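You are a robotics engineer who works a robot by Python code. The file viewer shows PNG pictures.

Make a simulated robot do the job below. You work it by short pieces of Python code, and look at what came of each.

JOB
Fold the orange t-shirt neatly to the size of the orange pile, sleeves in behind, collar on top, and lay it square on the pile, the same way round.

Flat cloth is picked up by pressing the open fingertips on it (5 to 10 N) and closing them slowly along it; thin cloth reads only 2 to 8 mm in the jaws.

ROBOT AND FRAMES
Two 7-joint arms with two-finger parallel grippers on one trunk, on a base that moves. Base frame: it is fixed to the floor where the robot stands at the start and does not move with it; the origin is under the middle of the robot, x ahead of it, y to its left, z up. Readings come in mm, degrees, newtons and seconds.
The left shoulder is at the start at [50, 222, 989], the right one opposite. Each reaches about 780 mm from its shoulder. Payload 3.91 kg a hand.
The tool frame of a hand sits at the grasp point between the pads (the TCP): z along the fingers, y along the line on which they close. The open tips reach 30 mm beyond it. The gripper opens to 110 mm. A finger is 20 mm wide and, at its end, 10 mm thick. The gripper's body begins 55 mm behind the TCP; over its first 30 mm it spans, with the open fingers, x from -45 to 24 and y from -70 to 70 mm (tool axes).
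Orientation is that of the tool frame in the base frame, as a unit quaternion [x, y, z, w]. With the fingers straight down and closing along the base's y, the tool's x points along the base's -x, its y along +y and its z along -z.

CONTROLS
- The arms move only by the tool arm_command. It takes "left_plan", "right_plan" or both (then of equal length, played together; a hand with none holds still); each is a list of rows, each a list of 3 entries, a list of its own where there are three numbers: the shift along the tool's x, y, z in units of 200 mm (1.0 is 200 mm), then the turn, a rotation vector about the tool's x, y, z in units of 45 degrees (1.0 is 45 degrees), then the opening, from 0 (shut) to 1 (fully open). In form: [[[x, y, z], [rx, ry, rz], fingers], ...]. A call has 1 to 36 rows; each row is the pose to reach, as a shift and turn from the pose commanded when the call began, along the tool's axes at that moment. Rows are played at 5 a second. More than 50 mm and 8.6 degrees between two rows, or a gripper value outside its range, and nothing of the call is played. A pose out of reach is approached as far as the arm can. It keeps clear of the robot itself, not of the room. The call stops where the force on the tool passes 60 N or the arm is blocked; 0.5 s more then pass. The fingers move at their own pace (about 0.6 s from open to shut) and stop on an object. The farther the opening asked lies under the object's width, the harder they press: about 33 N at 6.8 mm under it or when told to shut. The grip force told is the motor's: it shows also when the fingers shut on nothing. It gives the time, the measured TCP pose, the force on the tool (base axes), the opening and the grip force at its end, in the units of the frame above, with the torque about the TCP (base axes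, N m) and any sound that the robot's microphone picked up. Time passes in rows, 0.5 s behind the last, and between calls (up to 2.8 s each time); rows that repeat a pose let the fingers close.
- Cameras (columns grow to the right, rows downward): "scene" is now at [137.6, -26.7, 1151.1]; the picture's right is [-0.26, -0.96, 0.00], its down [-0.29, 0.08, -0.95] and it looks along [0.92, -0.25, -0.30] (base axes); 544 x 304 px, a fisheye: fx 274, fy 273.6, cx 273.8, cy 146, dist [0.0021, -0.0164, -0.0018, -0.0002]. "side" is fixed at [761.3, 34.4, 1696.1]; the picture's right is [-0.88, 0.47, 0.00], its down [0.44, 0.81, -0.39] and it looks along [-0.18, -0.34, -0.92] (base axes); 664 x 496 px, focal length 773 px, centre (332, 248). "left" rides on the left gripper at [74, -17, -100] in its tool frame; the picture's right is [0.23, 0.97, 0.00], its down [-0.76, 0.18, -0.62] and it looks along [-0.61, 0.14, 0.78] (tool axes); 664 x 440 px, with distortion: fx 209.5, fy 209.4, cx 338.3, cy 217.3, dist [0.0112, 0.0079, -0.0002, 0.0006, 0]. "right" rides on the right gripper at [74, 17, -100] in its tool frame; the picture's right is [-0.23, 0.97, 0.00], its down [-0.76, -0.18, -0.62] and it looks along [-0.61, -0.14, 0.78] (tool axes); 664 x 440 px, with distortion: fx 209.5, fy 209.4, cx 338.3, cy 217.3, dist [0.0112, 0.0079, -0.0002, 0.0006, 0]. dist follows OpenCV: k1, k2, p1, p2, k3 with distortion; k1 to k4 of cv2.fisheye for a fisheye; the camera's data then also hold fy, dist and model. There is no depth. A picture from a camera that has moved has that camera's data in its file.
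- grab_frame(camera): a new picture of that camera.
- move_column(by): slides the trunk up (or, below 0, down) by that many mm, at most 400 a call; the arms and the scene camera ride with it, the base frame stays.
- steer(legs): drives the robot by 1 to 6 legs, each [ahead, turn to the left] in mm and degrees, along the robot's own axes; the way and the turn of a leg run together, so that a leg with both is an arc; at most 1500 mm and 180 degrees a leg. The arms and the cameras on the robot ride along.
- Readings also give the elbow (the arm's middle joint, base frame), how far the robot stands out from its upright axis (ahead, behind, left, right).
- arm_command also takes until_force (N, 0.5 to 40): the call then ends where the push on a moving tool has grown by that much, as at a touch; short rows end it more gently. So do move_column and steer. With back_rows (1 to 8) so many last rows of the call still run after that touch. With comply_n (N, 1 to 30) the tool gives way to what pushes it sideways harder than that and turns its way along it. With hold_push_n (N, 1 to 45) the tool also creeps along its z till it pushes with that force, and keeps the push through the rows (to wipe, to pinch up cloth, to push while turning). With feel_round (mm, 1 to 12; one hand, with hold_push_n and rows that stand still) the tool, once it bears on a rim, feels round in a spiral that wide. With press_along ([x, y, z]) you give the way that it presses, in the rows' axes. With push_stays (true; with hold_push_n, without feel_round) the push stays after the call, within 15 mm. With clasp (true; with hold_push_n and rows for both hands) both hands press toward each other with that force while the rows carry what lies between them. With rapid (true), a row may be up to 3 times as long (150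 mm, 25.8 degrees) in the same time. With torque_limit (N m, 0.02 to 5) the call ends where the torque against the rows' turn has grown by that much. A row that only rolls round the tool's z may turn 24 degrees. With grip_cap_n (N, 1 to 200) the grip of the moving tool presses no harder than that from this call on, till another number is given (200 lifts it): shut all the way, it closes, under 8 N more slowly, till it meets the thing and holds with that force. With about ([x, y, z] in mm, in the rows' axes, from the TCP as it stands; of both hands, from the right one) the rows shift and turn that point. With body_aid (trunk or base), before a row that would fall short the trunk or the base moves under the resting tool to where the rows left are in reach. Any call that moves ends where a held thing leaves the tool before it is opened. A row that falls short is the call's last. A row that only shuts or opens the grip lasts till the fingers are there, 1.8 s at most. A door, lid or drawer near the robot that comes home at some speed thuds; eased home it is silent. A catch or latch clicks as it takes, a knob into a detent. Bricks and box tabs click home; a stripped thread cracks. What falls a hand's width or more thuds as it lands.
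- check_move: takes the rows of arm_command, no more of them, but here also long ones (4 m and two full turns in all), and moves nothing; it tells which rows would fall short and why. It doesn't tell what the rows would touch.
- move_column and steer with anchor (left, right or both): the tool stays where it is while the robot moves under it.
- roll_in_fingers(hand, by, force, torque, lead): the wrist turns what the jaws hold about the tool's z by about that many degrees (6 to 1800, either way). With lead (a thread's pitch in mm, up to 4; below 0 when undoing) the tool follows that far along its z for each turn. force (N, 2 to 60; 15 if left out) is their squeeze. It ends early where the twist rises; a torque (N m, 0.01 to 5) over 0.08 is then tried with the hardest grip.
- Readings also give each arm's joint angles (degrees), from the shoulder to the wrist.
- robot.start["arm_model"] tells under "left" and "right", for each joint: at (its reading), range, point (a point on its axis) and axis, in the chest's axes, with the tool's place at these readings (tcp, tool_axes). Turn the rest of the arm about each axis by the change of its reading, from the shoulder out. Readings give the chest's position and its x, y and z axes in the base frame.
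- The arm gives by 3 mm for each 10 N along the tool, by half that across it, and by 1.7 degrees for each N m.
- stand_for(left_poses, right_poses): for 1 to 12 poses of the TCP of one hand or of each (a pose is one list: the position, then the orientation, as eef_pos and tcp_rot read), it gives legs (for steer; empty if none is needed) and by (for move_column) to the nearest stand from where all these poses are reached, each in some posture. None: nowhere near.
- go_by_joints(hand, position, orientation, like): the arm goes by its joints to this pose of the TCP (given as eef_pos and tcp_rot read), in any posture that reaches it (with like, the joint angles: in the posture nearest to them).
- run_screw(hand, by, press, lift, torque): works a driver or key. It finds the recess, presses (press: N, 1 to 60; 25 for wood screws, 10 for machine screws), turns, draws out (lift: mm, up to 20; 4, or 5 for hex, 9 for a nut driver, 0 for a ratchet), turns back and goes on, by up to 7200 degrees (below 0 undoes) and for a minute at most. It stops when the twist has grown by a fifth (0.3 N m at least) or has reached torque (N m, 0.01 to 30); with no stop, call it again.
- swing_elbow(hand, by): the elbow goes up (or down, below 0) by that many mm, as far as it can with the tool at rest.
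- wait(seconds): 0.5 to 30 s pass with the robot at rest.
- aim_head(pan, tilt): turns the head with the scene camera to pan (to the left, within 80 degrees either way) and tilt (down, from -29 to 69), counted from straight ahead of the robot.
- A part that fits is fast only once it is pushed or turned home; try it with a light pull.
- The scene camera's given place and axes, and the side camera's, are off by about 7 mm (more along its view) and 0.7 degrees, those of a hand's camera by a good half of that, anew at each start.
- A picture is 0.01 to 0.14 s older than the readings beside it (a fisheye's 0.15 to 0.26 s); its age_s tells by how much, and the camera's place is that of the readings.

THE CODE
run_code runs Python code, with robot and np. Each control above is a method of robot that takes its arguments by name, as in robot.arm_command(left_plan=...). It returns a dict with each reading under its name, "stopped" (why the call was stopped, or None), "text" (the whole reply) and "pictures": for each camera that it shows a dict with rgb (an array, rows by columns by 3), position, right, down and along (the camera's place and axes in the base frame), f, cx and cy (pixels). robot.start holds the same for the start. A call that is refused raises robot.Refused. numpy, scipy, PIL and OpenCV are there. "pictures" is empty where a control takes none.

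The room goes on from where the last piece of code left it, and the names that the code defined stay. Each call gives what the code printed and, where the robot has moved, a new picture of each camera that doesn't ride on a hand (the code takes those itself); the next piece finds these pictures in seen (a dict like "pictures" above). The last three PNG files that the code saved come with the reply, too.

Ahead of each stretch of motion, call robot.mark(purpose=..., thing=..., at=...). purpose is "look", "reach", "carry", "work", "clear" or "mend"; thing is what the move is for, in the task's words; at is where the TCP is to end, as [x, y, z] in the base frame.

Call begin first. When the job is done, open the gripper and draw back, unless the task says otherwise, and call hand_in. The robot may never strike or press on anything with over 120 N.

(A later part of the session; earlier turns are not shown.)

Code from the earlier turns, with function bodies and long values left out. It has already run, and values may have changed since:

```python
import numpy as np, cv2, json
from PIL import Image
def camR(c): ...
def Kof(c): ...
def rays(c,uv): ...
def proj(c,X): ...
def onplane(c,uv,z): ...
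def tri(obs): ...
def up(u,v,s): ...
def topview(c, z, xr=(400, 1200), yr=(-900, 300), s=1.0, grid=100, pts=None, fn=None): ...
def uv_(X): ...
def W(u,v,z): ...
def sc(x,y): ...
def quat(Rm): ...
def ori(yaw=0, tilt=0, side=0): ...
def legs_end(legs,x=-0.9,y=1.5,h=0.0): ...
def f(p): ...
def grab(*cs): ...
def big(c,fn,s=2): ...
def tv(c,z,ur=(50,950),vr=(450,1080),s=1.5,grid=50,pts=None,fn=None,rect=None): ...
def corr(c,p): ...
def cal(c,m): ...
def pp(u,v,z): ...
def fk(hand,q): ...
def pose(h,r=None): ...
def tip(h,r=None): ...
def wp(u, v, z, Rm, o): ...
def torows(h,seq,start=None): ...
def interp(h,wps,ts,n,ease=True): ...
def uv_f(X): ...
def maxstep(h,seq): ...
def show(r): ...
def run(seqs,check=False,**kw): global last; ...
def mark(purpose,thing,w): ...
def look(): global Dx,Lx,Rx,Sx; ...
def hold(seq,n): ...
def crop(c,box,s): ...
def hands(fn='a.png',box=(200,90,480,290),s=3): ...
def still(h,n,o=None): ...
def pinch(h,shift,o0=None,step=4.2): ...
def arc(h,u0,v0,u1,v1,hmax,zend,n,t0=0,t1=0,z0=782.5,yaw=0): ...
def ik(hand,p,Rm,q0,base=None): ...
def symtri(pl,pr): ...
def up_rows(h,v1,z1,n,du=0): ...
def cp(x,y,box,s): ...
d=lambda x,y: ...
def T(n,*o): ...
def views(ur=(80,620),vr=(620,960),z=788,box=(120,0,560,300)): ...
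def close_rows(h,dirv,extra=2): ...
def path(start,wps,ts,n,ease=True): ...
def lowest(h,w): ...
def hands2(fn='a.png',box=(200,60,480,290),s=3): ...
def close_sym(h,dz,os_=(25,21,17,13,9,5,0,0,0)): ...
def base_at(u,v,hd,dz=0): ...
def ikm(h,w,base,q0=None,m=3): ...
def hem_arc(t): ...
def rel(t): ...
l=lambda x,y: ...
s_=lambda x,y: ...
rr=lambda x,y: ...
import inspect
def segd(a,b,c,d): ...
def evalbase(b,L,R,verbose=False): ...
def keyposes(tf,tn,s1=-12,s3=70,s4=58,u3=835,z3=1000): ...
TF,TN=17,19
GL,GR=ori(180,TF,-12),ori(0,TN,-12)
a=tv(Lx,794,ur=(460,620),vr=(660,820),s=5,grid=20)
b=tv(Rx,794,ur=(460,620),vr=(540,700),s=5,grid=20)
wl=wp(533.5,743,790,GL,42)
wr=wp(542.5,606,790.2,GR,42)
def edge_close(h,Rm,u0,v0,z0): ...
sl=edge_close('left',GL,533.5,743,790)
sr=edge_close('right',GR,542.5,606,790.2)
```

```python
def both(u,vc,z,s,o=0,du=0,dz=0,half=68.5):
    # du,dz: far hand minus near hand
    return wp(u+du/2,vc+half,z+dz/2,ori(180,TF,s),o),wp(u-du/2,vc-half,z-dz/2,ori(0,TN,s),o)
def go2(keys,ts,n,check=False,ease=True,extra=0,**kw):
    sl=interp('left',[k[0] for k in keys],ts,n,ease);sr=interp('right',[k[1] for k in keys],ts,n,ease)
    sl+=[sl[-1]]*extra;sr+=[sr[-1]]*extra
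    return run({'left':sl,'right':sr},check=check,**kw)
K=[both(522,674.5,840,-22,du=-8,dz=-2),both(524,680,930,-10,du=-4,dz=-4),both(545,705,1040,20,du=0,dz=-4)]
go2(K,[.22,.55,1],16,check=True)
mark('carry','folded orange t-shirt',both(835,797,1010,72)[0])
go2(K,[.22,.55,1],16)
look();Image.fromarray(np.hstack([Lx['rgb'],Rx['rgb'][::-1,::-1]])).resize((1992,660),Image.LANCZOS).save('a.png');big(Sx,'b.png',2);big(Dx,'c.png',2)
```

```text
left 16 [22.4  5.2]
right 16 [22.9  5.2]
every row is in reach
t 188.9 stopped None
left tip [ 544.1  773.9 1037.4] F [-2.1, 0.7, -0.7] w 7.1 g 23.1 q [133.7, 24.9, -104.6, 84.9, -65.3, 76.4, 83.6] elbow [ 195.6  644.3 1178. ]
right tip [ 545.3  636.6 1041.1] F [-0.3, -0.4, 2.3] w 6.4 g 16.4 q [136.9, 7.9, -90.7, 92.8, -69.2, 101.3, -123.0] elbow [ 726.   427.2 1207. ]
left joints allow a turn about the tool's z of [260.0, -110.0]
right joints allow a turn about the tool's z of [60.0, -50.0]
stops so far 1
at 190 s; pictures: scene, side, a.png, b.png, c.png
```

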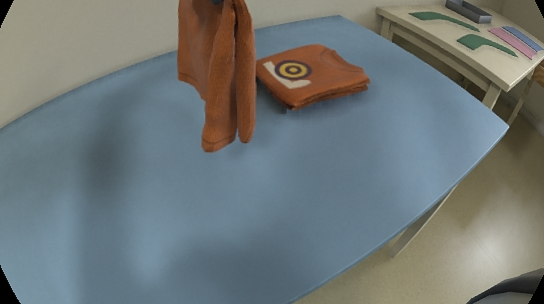

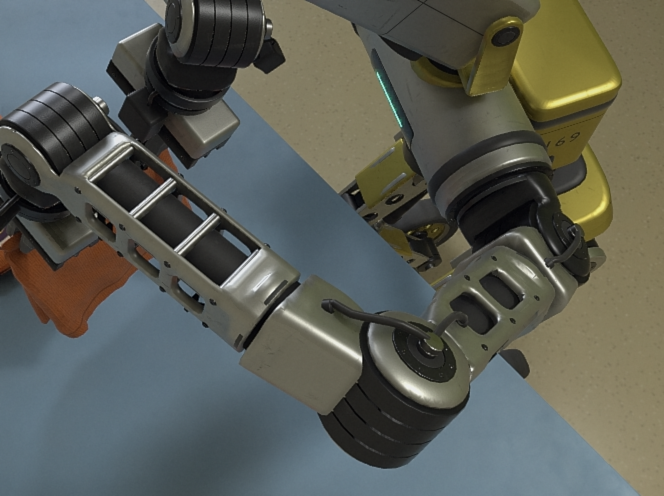

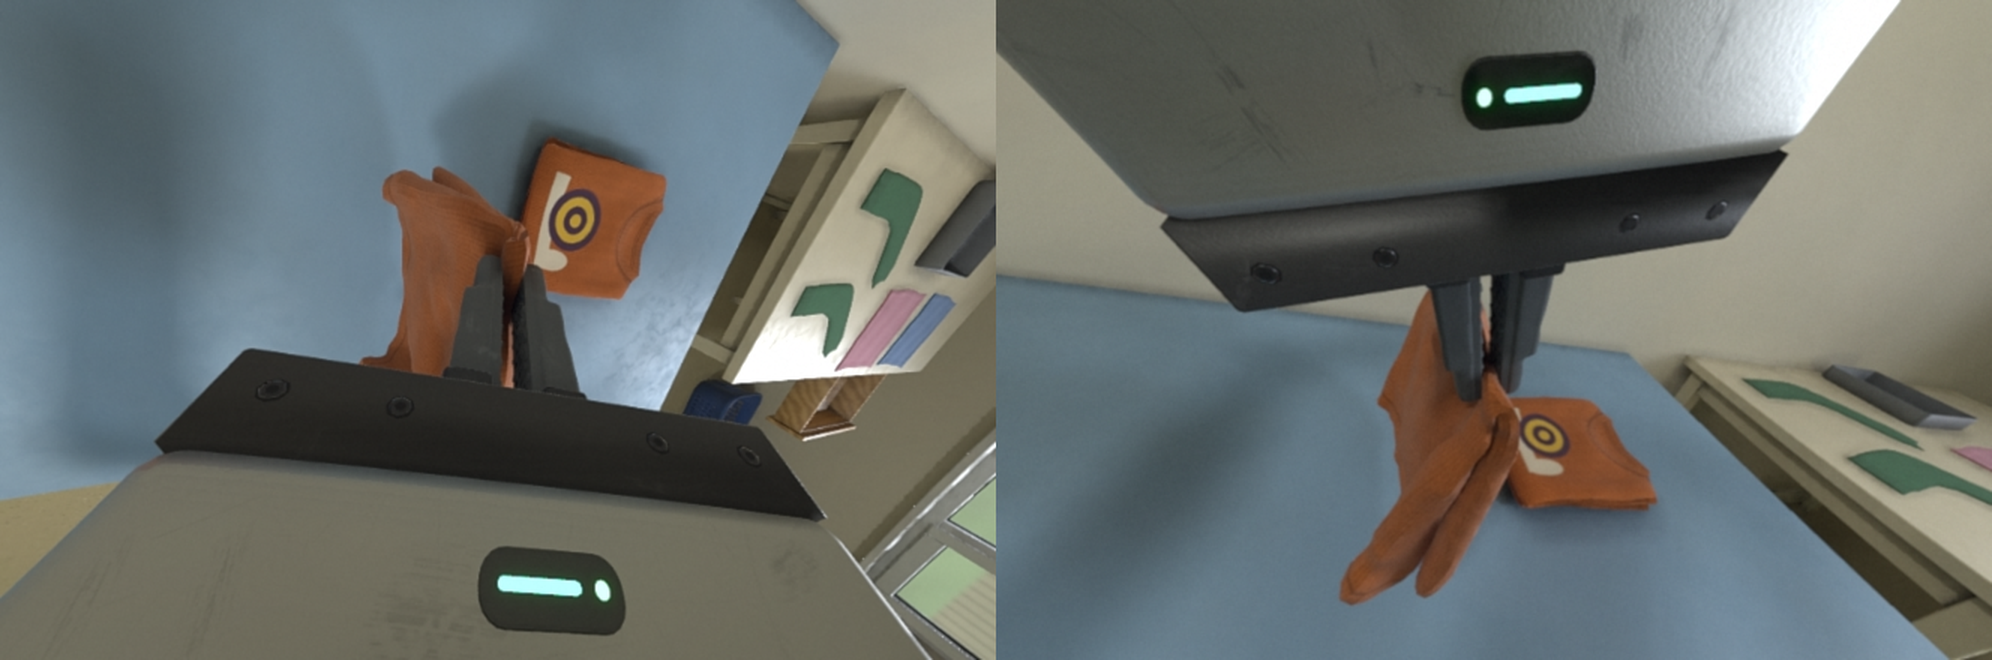

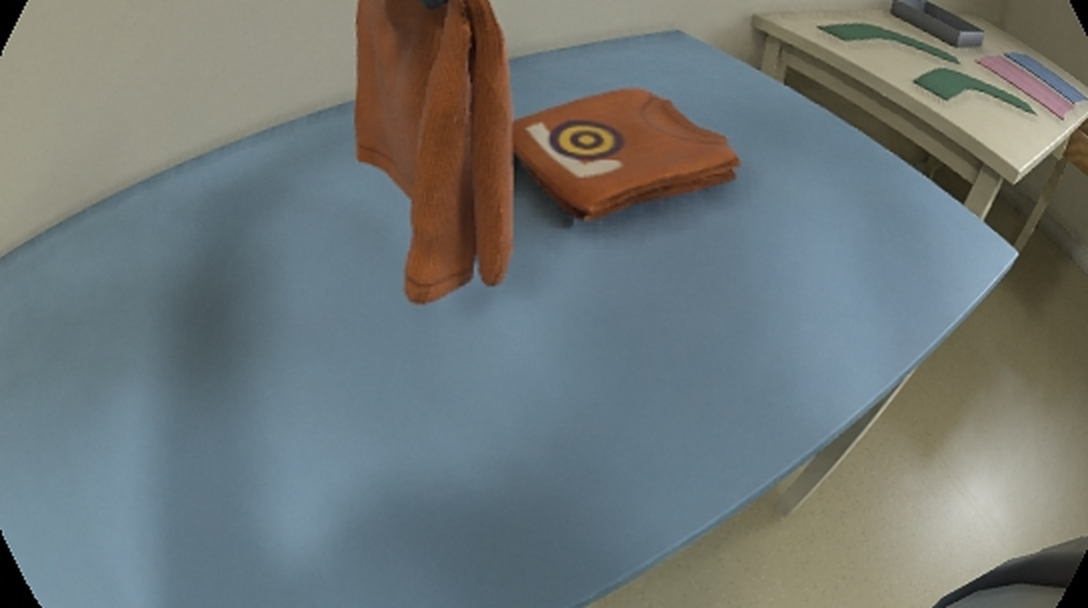

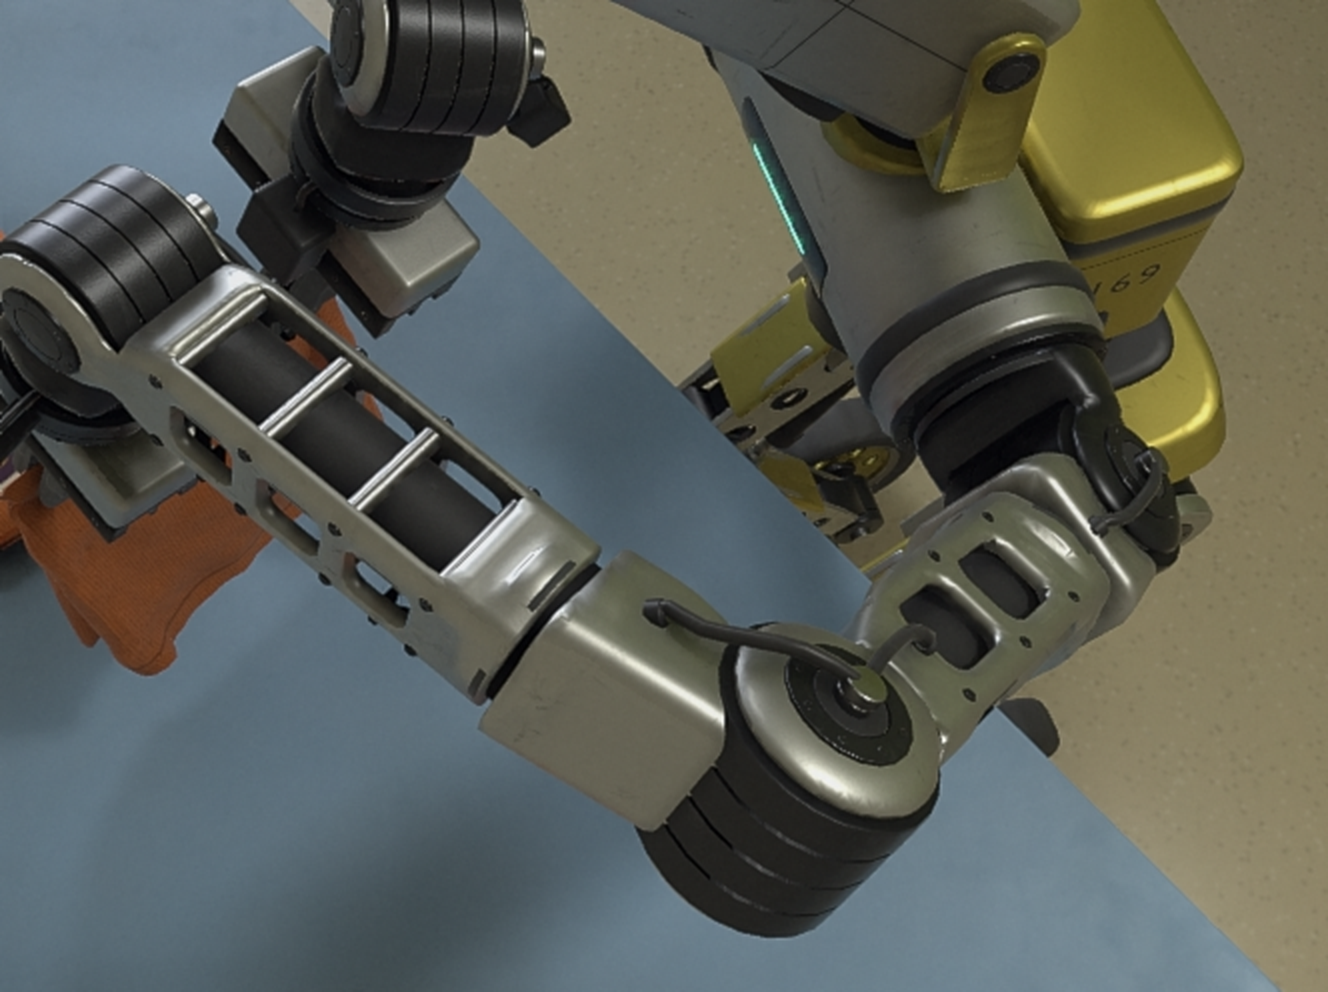

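```python
rf=lambda x,y:(663-((x-996+.5)/3-.5),439-((y+.5)/3-.5))
lf=lambda x,y:((x+.5)/3-.5,(y+.5)/3-.5)
h2=lambda x,y:((x+.5)/2-.5,(y+.5)/2-.5)
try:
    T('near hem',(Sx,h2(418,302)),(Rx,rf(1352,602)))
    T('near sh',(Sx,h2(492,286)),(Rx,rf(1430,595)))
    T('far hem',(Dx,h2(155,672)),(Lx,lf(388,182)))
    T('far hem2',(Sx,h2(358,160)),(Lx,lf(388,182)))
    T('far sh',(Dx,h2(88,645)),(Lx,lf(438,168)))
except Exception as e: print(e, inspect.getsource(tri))
Image.fromarray(np.hstack([crop(Lx,(100,30,240,150),6),crop(Rx,(470,220,610,340),6)[::-1,::-1]])).save('a.png')
Image.fromarray(crop(Sx,(160,0,280,170),6)).save('b.png')
```

```text
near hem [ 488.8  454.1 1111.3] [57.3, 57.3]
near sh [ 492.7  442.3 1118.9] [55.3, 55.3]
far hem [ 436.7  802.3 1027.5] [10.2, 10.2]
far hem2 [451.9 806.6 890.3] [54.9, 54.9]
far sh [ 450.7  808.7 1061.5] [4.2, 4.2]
at 190 s; pictures: a.png, b.png
```

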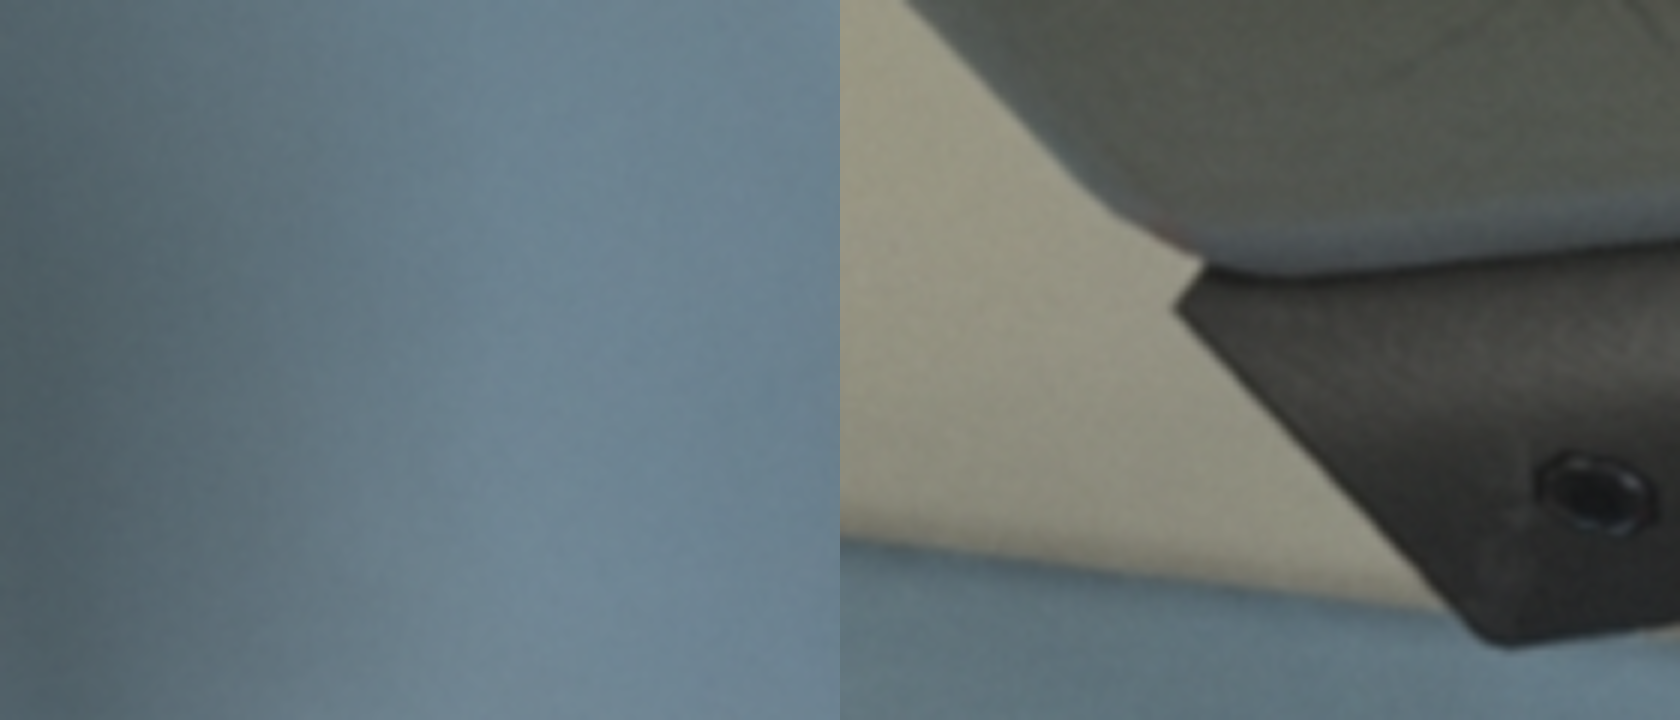

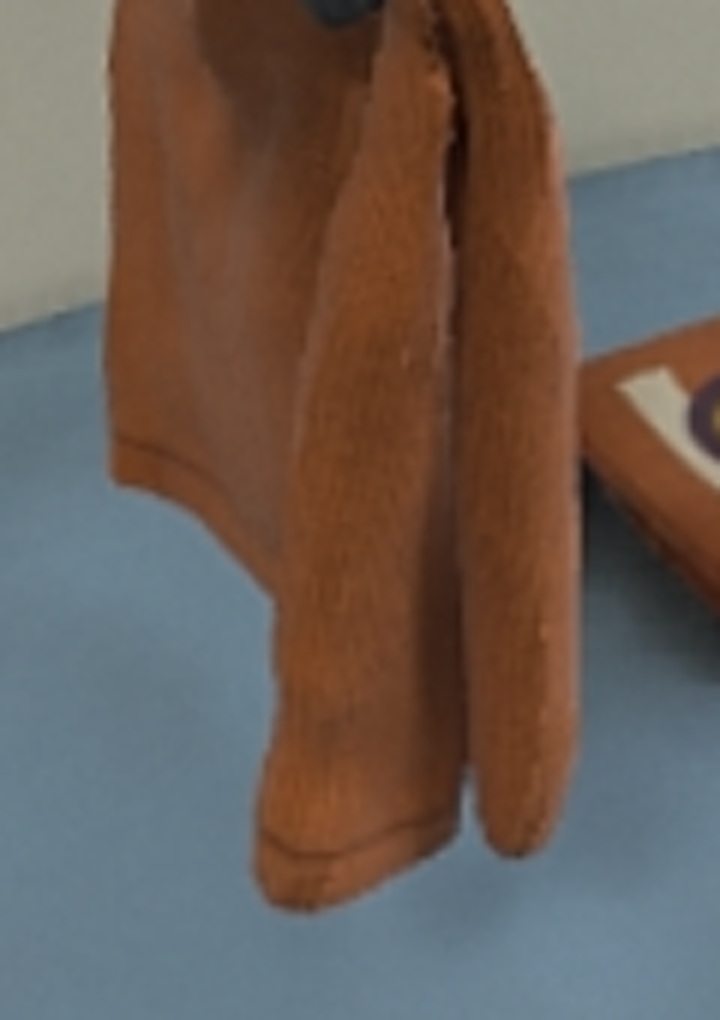

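```python
rf=lambda x,y:(663-((x-996+.5)/1.5-.5),439-((y+.5)/1.5-.5))
lf=lambda x,y:((x+.5)/1.5-.5,(y+.5)/1.5-.5)
T('near hem',(Sx,h2(418,302)),(Rx,rf(1352,602)))
T('near sh',(Sx,h2(492,286)),(Rx,rf(1430,595)))
T('far hem',(Dx,h2(155,672)),(Lx,lf(388,182)))
T('far hem2',(Sx,h2(358,160)),(Lx,lf(388,182)))
T('far sh',(Dx,h2(88,645)),(Lx,lf(438,168)))
Image.fromarray(np.hstack([crop(Lx,(230,90,390,270),5),crop(Rx,(290,25,450,205),5)[::-1,::-1]])).save('a.png')
```

```text
near hem [498.1 619.9 865.8] [1.2, 1.2]
near sh [549.5 621.7 852.9] [2.4, 2.4]
far hem [500.8 800.3 882.4] [0.8, 0.8]
far hem2 [502.6 799.3 870.6] [0.7, 0.7]
far sh [536.7 818.9 885.2] [0.5, 0.5]
at 190 s; pictures: a.png
```

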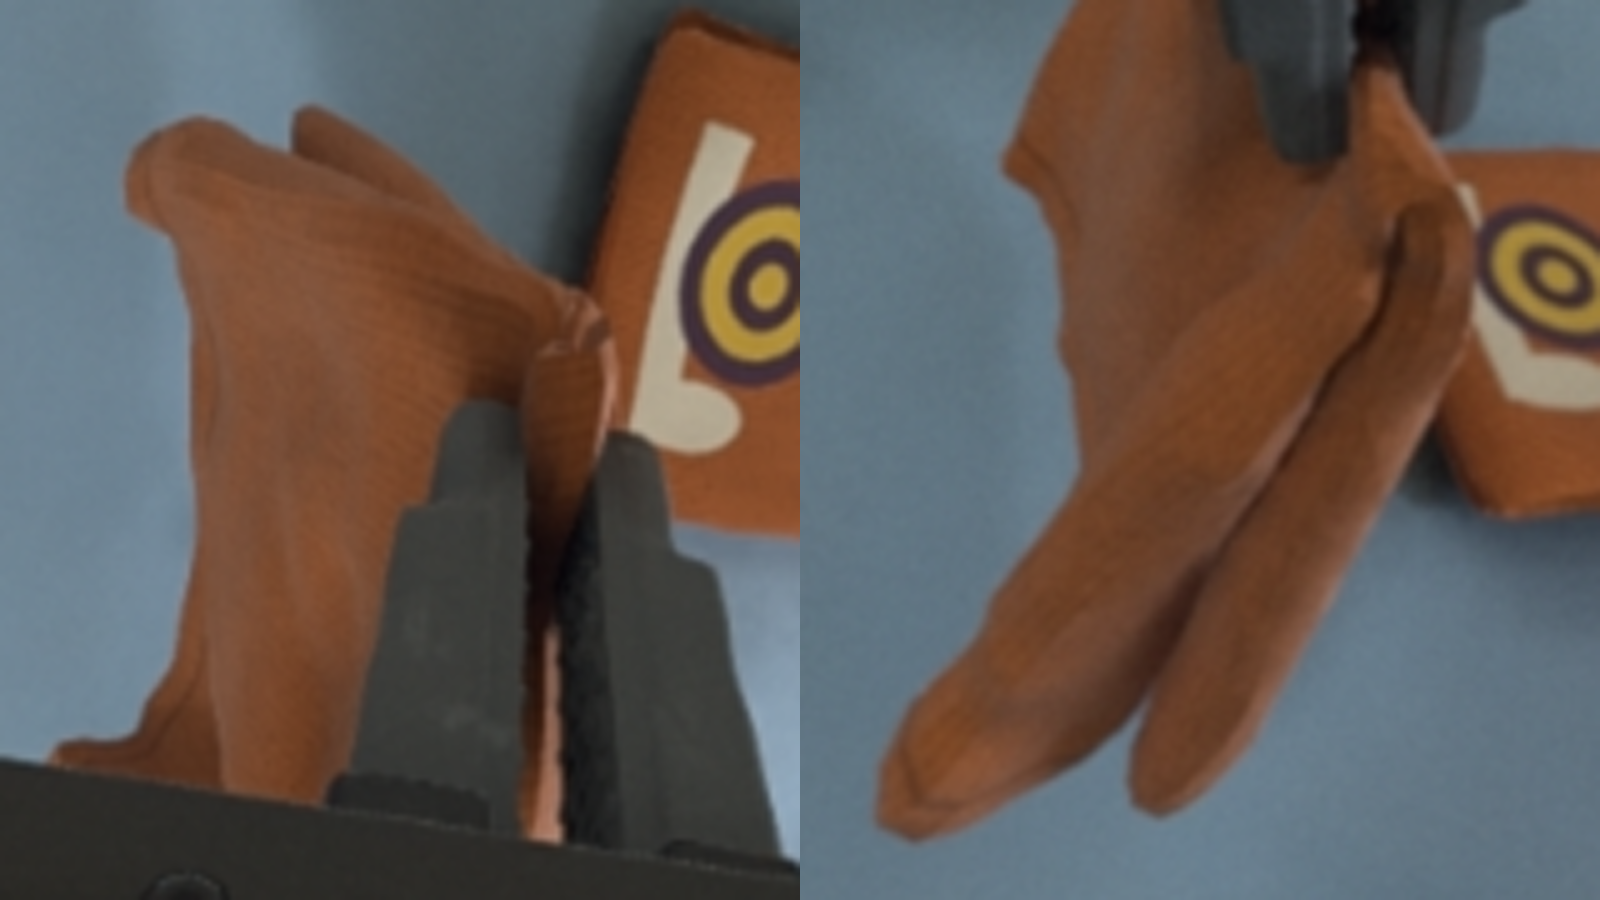

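```python
for s,u,z in ((78,850,1005),(78,860,1005),(84,865,1000),(84,875,990),(78,868,985)):
    K=[both(660,765,1048,48,dz=-6),both(790,795,1026,71,dz=-8),both(u,799,z,s,dz=-8)]
    print(s,u,z);go2(K,[.4,.78,1],16,check=True)
```

```text
78 850 1005
left 16 [28.8  5.2]
right 16 [28.7  5.3]
every row is in reach
78 860 1005
left 16 [28.2  5.2]
right 16 [28.1  5.3]
every row is in reach
84 865 1000
left 16 [28.   5.2]
right 16 [27.9  5.3]
every row is in reach
84 875 990
left 16 [27.7  5.2]
right 16 [27.6  5.3]
left hand would fall short: row 16 (row 16: joint 2 at its end (1 is at the shoulder); short by 9.0 mm and 1.0 degrees; no clear posture reaches the last pose from here; it does with the base 100.0 mm ahead and 0.0 to the left; with body_aid the robot looks for a place from which the rows are in reach)
78 868 985
left 16 [27.9  5.2]
right 16 [27.8  5.3]
left hand would fall short: row 16 (row 16: joint 2 at its end (1 is at the shoulder); short by 6.0 mm and 1.0 degrees; no clear posture reaches the last pose from here; it does with the base 100.0 mm ahead and 0.0 to the left; with body_aid the robot looks for a place from which the rows are in reach)
at 190 s; pictures: scene, side
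```

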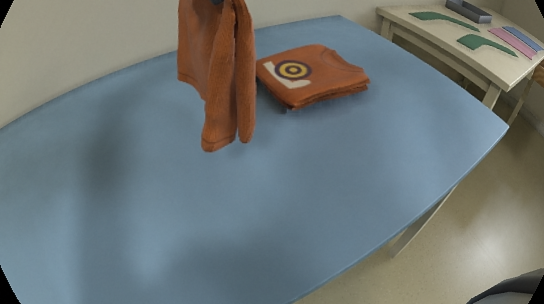

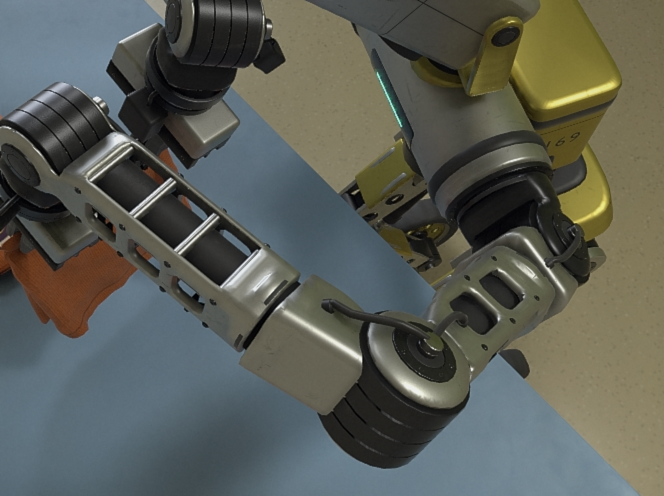

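```python
K=[both(660,765,1052,48,dz=-6),both(790,795,1036,71,dz=-8),both(850,799,1018,79,dz=-8)]
go2(K,[.4,.78,1],17,check=True)
mark('carry','folded orange t-shirt',both(690,799,838,58)[0])
go2(K,[.4,.78,1],17)
def shots():
    look()
    Image.fromarray(np.hstack([crop(Lx,(100,0,500,330),2.4),crop(Rx,(164,0,564,330),2.4)[::-1,::-1]])).save('a.png');big(Sx,'b.png',3)
shots()
```

```text
left 17 [26.9  5. ]
right 17 [26.8  5.1]
every row is in reach
t 193.7 stopped None
left tip [ 849.9  867.6 1013.2] F [-5.4, 2.3, -0.5] w 7.0 g 21.5 q [94.4, -12.8, -79.1, 25.9, -64.8, 22.1, 53.9] elbow [ 403.8  646.8 1015. ]
right tip [ 849.9  731.4 1022.4] F [-0.4, -0.2, 2.5] w 6.2 g 15.5 q [135.4, 12.8, -137.2, 96.6, -119.0, 93.6, -145.9] elbow [ 760.   427.4 1188. ]
left joints allow a turn about the tool's z of [230.0, -130.0]
right joints allow a turn about the tool's z of [140.0, -30.0]
stops so far 1
at 195 s; pictures: scene, side, a.png, b.png
```

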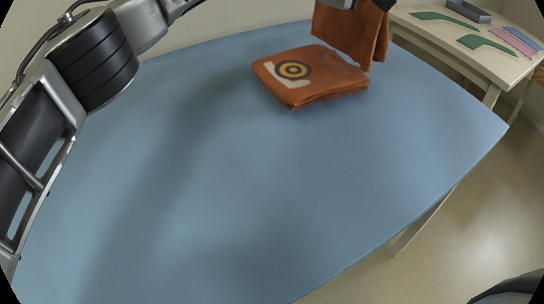

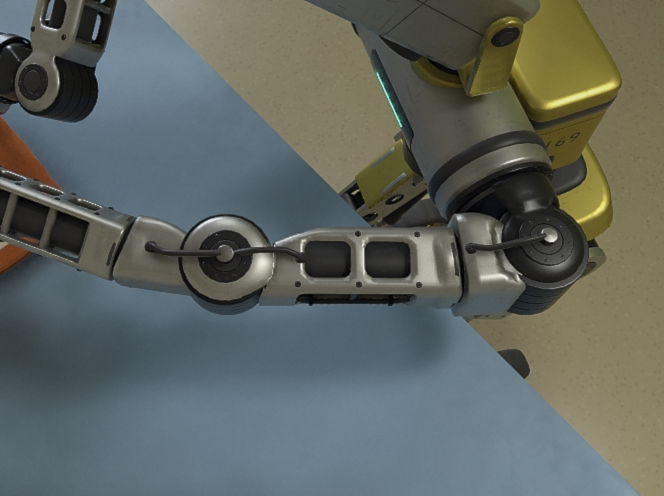

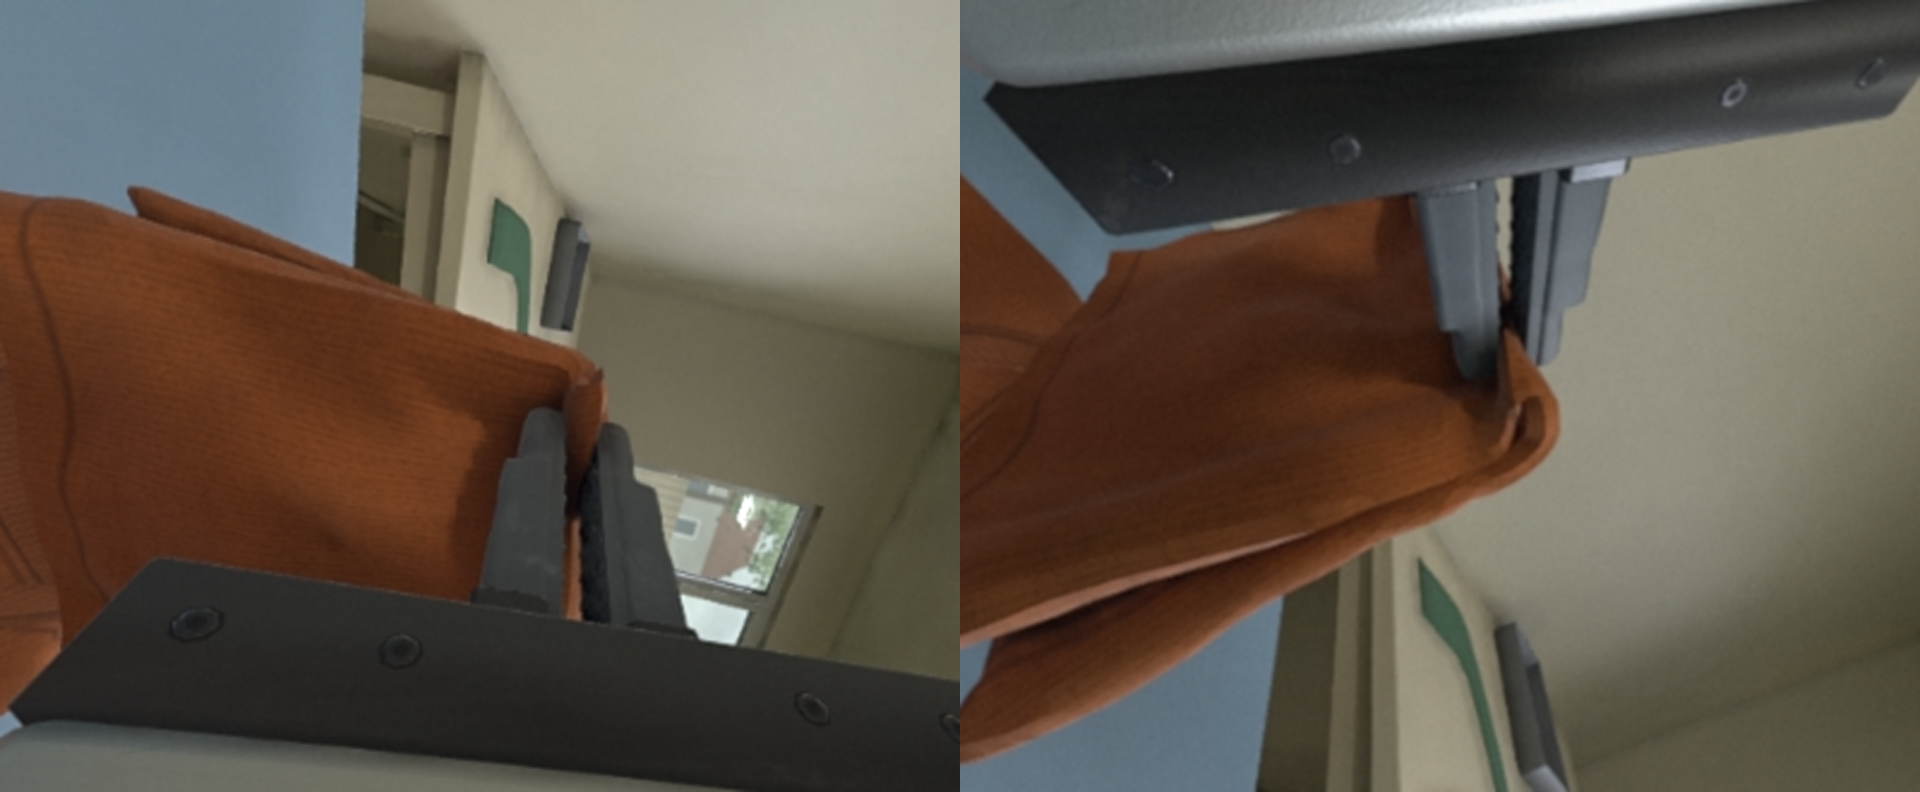

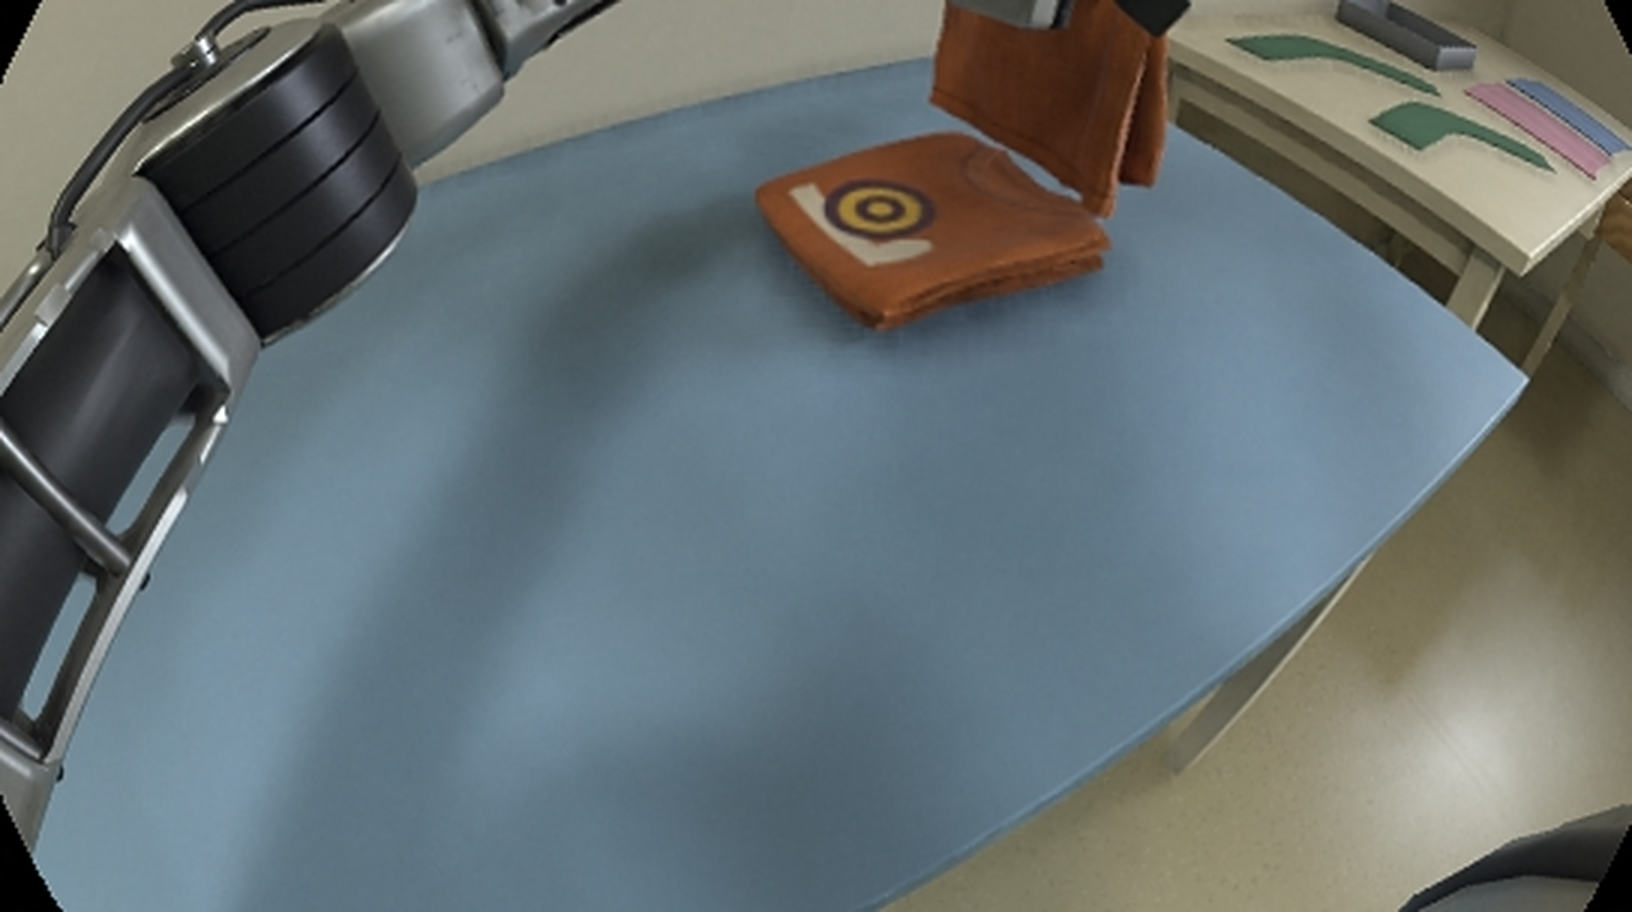

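```python
look()
Image.fromarray(np.hstack([crop(Lx,(0,0,300,440),3),crop(Rx,(364,0,664,440),3)[::-1,::-1]])).save('a.png')
Image.fromarray(crop(Sx,(240,0,410,120),8)).save('b.png')
```

```text
at 195 s; pictures: a.png, b.png
```

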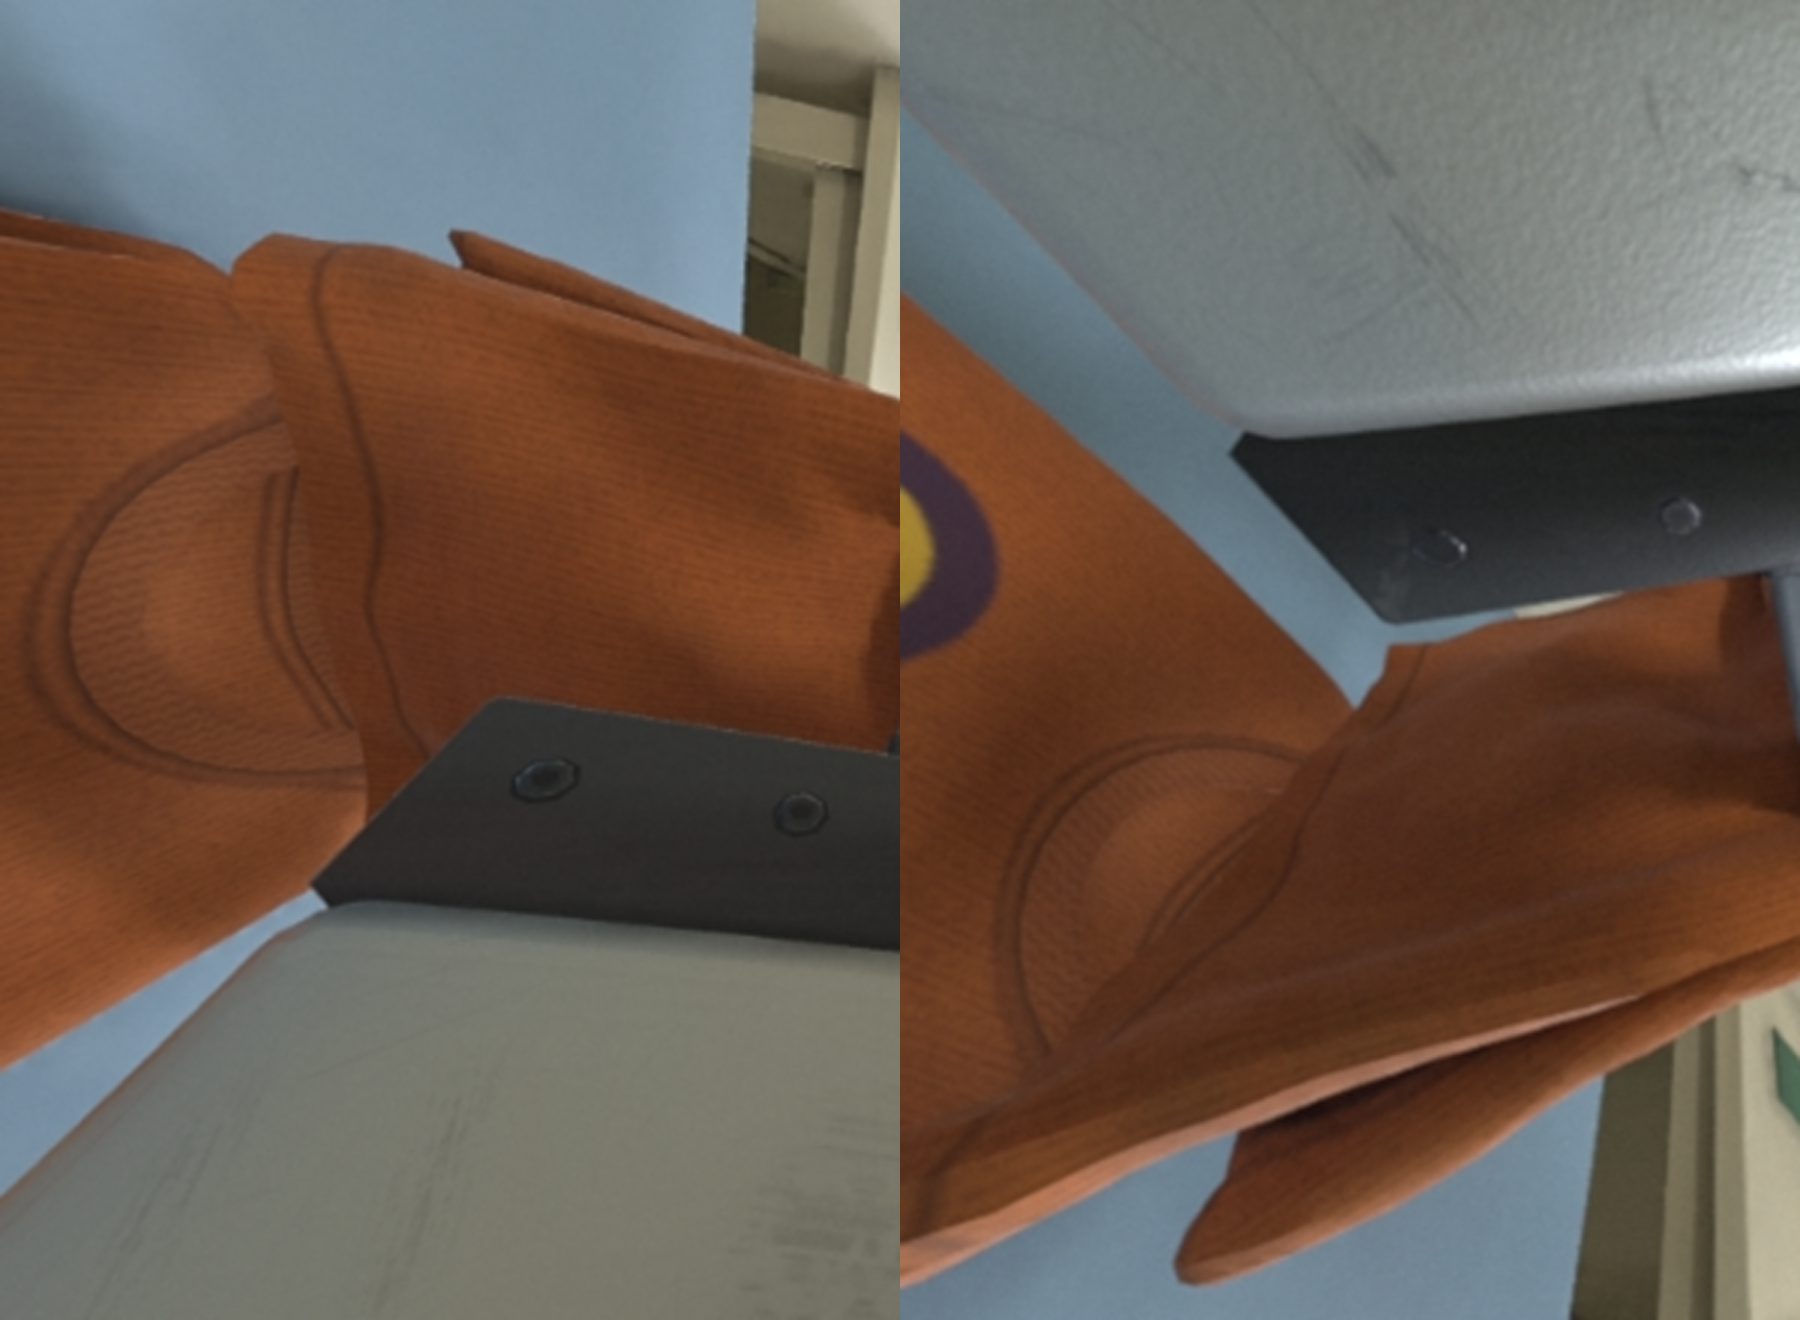

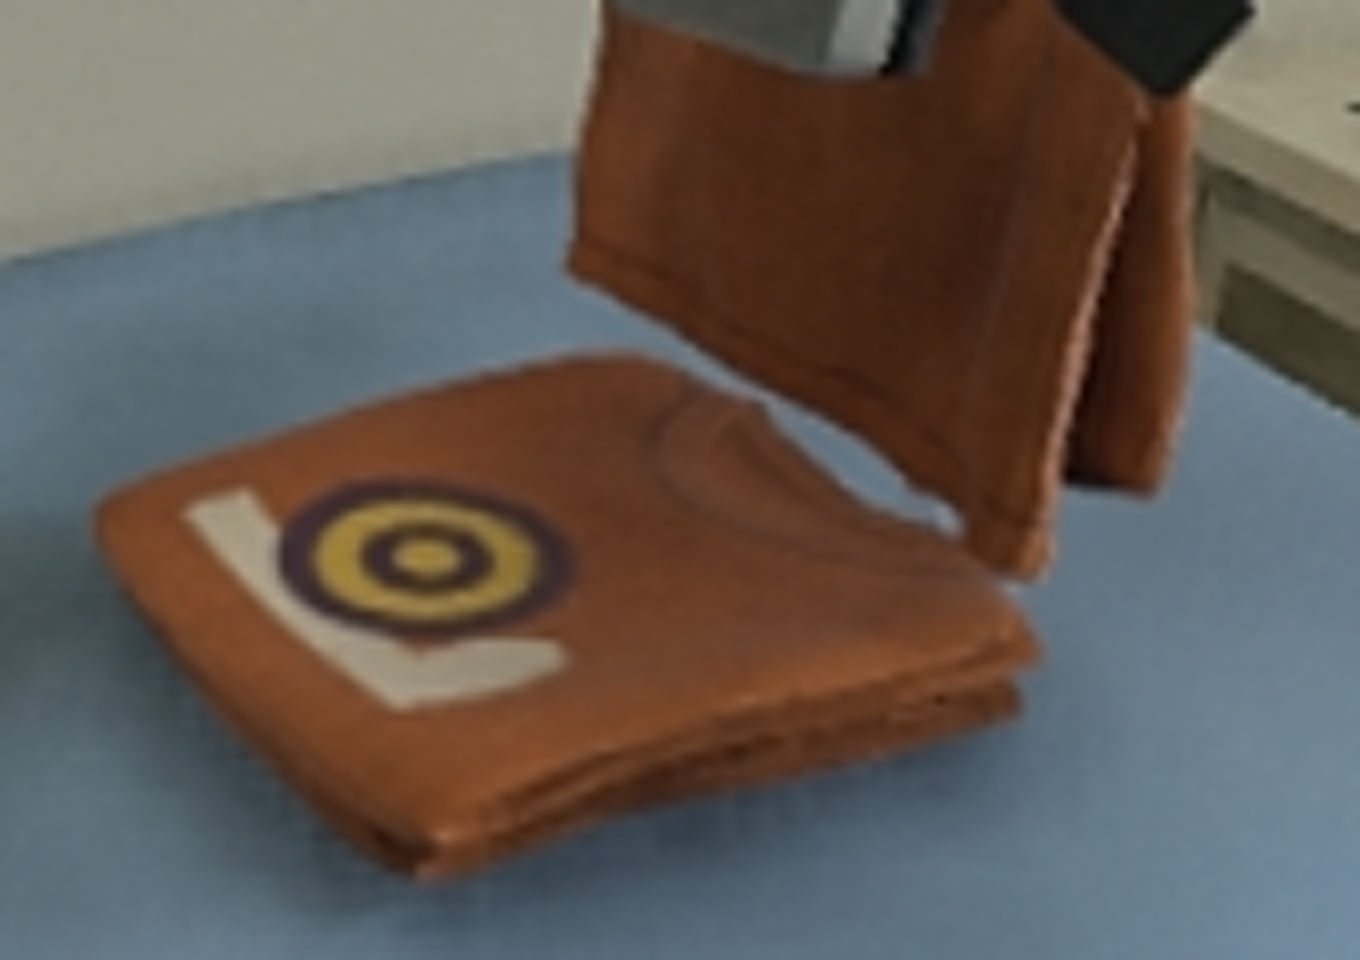

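```python
l3=lambda x,y:cp(x,y,(0,0,0,0),3)
r3=lambda x,y:(663-cp(x-900,y,(0,0,0,0),3)[0],439-cp(x-900,y,(0,0,0,0),3)[1])
s8=lambda x,y:cp(x,y,(240,0,0,0),8)
T('far hem',(Lx,l3(235,262)),(Rx,r3(1390,647)),(Sx,s8(568,268)))
T('far hem',(Lx,l3(235,262)),(Rx,r3(1390,647)))
T('near sh',(Rx,r3(1185,1280)),(Sx,s8(1152,492)))
for z in (830,840,850,860):
    print(z,'near hem',uv_(onplane(Sx,[s8(1030,580)],z)),'far sh',uv_(onplane(Lx,[l3(455,232)],z)),'mid hem L',uv_(onplane(Lx,[l3(315,570)],z)),'mid hem R',uv_(onplane(Rx,[r3(1215,865)],z)),'S',uv_(onplane(Sx,[s8(790,405)],z)))
print('pile', uv_(onplane(Sx,[s8(1035,650),s8(440,835),s8(100,510),s8(620,352),s8(760,405)],808)))
tv(Lx,808,ur=(700,940),vr=(680,920),s=3.5,grid=20,fn='a.png');
```

```text
far hem [838.5 888.7 844.4] [1.8, 2.2, 2.7]
far hem [839.6 888.9 841.4] [0.8, 0.8]
near sh [882.1 692.7 858. ] [0.1, 0.1]
830 near hem [[856.7 705.7 830. ]] far sh [[897.7 908.2 830. ]] mid hem L [[849.4 817.6 830. ]] mid hem R [[849.2 783.8 830. ]] S [[863. 811. 830.]]
840 near hem [[842.4 694.2 840. ]] far sh [[887.7 907.6 840. ]] mid hem L [[841.9 821.8 840. ]] mid hem R [[843.9 775.1 840. ]] S [[848.4 795.6 840. ]]
850 near hem [[828.1 682.6 850. ]] far sh [[877.7 907.1 850. ]] mid hem L [[834.3 825.9 850. ]] mid hem R [[838.6 766.5 850. ]] S [[833.9 780.3 850. ]]
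860 near hem [[813.7 671.  860. ]] far sh [[867.7 906.5 860. ]] mid hem L [[826.8 830.  860. ]] mid hem R [[833.3 757.9 860. ]] S [[819.3 764.9 860. ]]
pile [[862.5 703.5 808. ]
 [679.  708.8 808. ]
 [677.8 882.7 808. ]
 [869.  899.2 808. ]
 [886.  848.7 808. ]]
at 195 s; pictures: a.png
```

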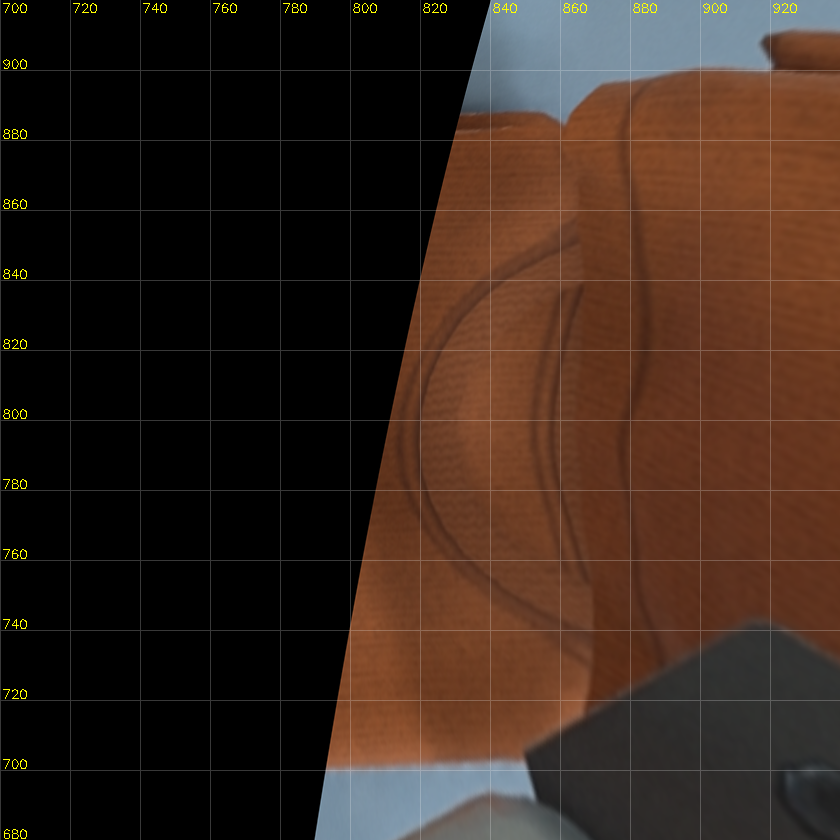

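```python
def both(u,vc,z,s,o=0,du=0,dz=0,half=68.5,dt=0):
    return wp(u+du/2,vc+half,z+dz/2,ori(180,TF+dt,s),o),wp(u-du/2,vc-half,z-dz/2,ori(0,TN+dt,s),o)
def chk(K):
    t=robot.check_move(left_plan=torows('left',[k[0] for k in K]),right_plan=torows('right',[k[1] for k in K]))['text'];return t[:150]
for s in (80,86):
  for dt in (0,4,8):
    for u in (862,868,875):
        K=[both(u-2,799,1000,s,dz=-8,dt=dt),both(u,799,982,s,dz=-8,dt=dt)]
        print(s,dt,u,chk(K))
```

```text
80 0 862 every row is in reach
80 0 868 left hand would fall short: row 2 (row 2: joint 2 at its end (1 is at the shoulder); short by 9.0 mm and 0.0 degrees; no clear posture reaches the las
80 0 875 left hand would fall short: row 1, 2 (row 1: joint 2 at its end (1 is at the shoulder); short by 15.0 mm and 1.0 degrees; no clear posture reaches the
80 4 862 every row is in reach
80 4 868 every row is in reach
80 4 875 left hand would fall short: row 1, 2 (row 1: joint 2 at its end (1 is at the shoulder); short by 3.0 mm and 0.0 degrees; no clear posture reaches the 
80 8 862 every row is in reach
80 8 868 every row is in reach
80 8 875 every row is in reach
86 0 862 every row is in reach
86 0 868 every row is in reach
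86 0 875 left hand would fall short: row 1, 2 (row 1: joint 2 at its end (1 is at the shoulder); short by 9.0 mm and 2.0 degrees; no clear posture reaches the 
86 4 862 every row is in reach
86 4 868 every row is in reach
86 4 875 every row is in reach
86 8 862 every row is in reach
86 8 868 every row is in reach
86 8 875 every row is in reach
at 195 s; pictures: scene, side
```

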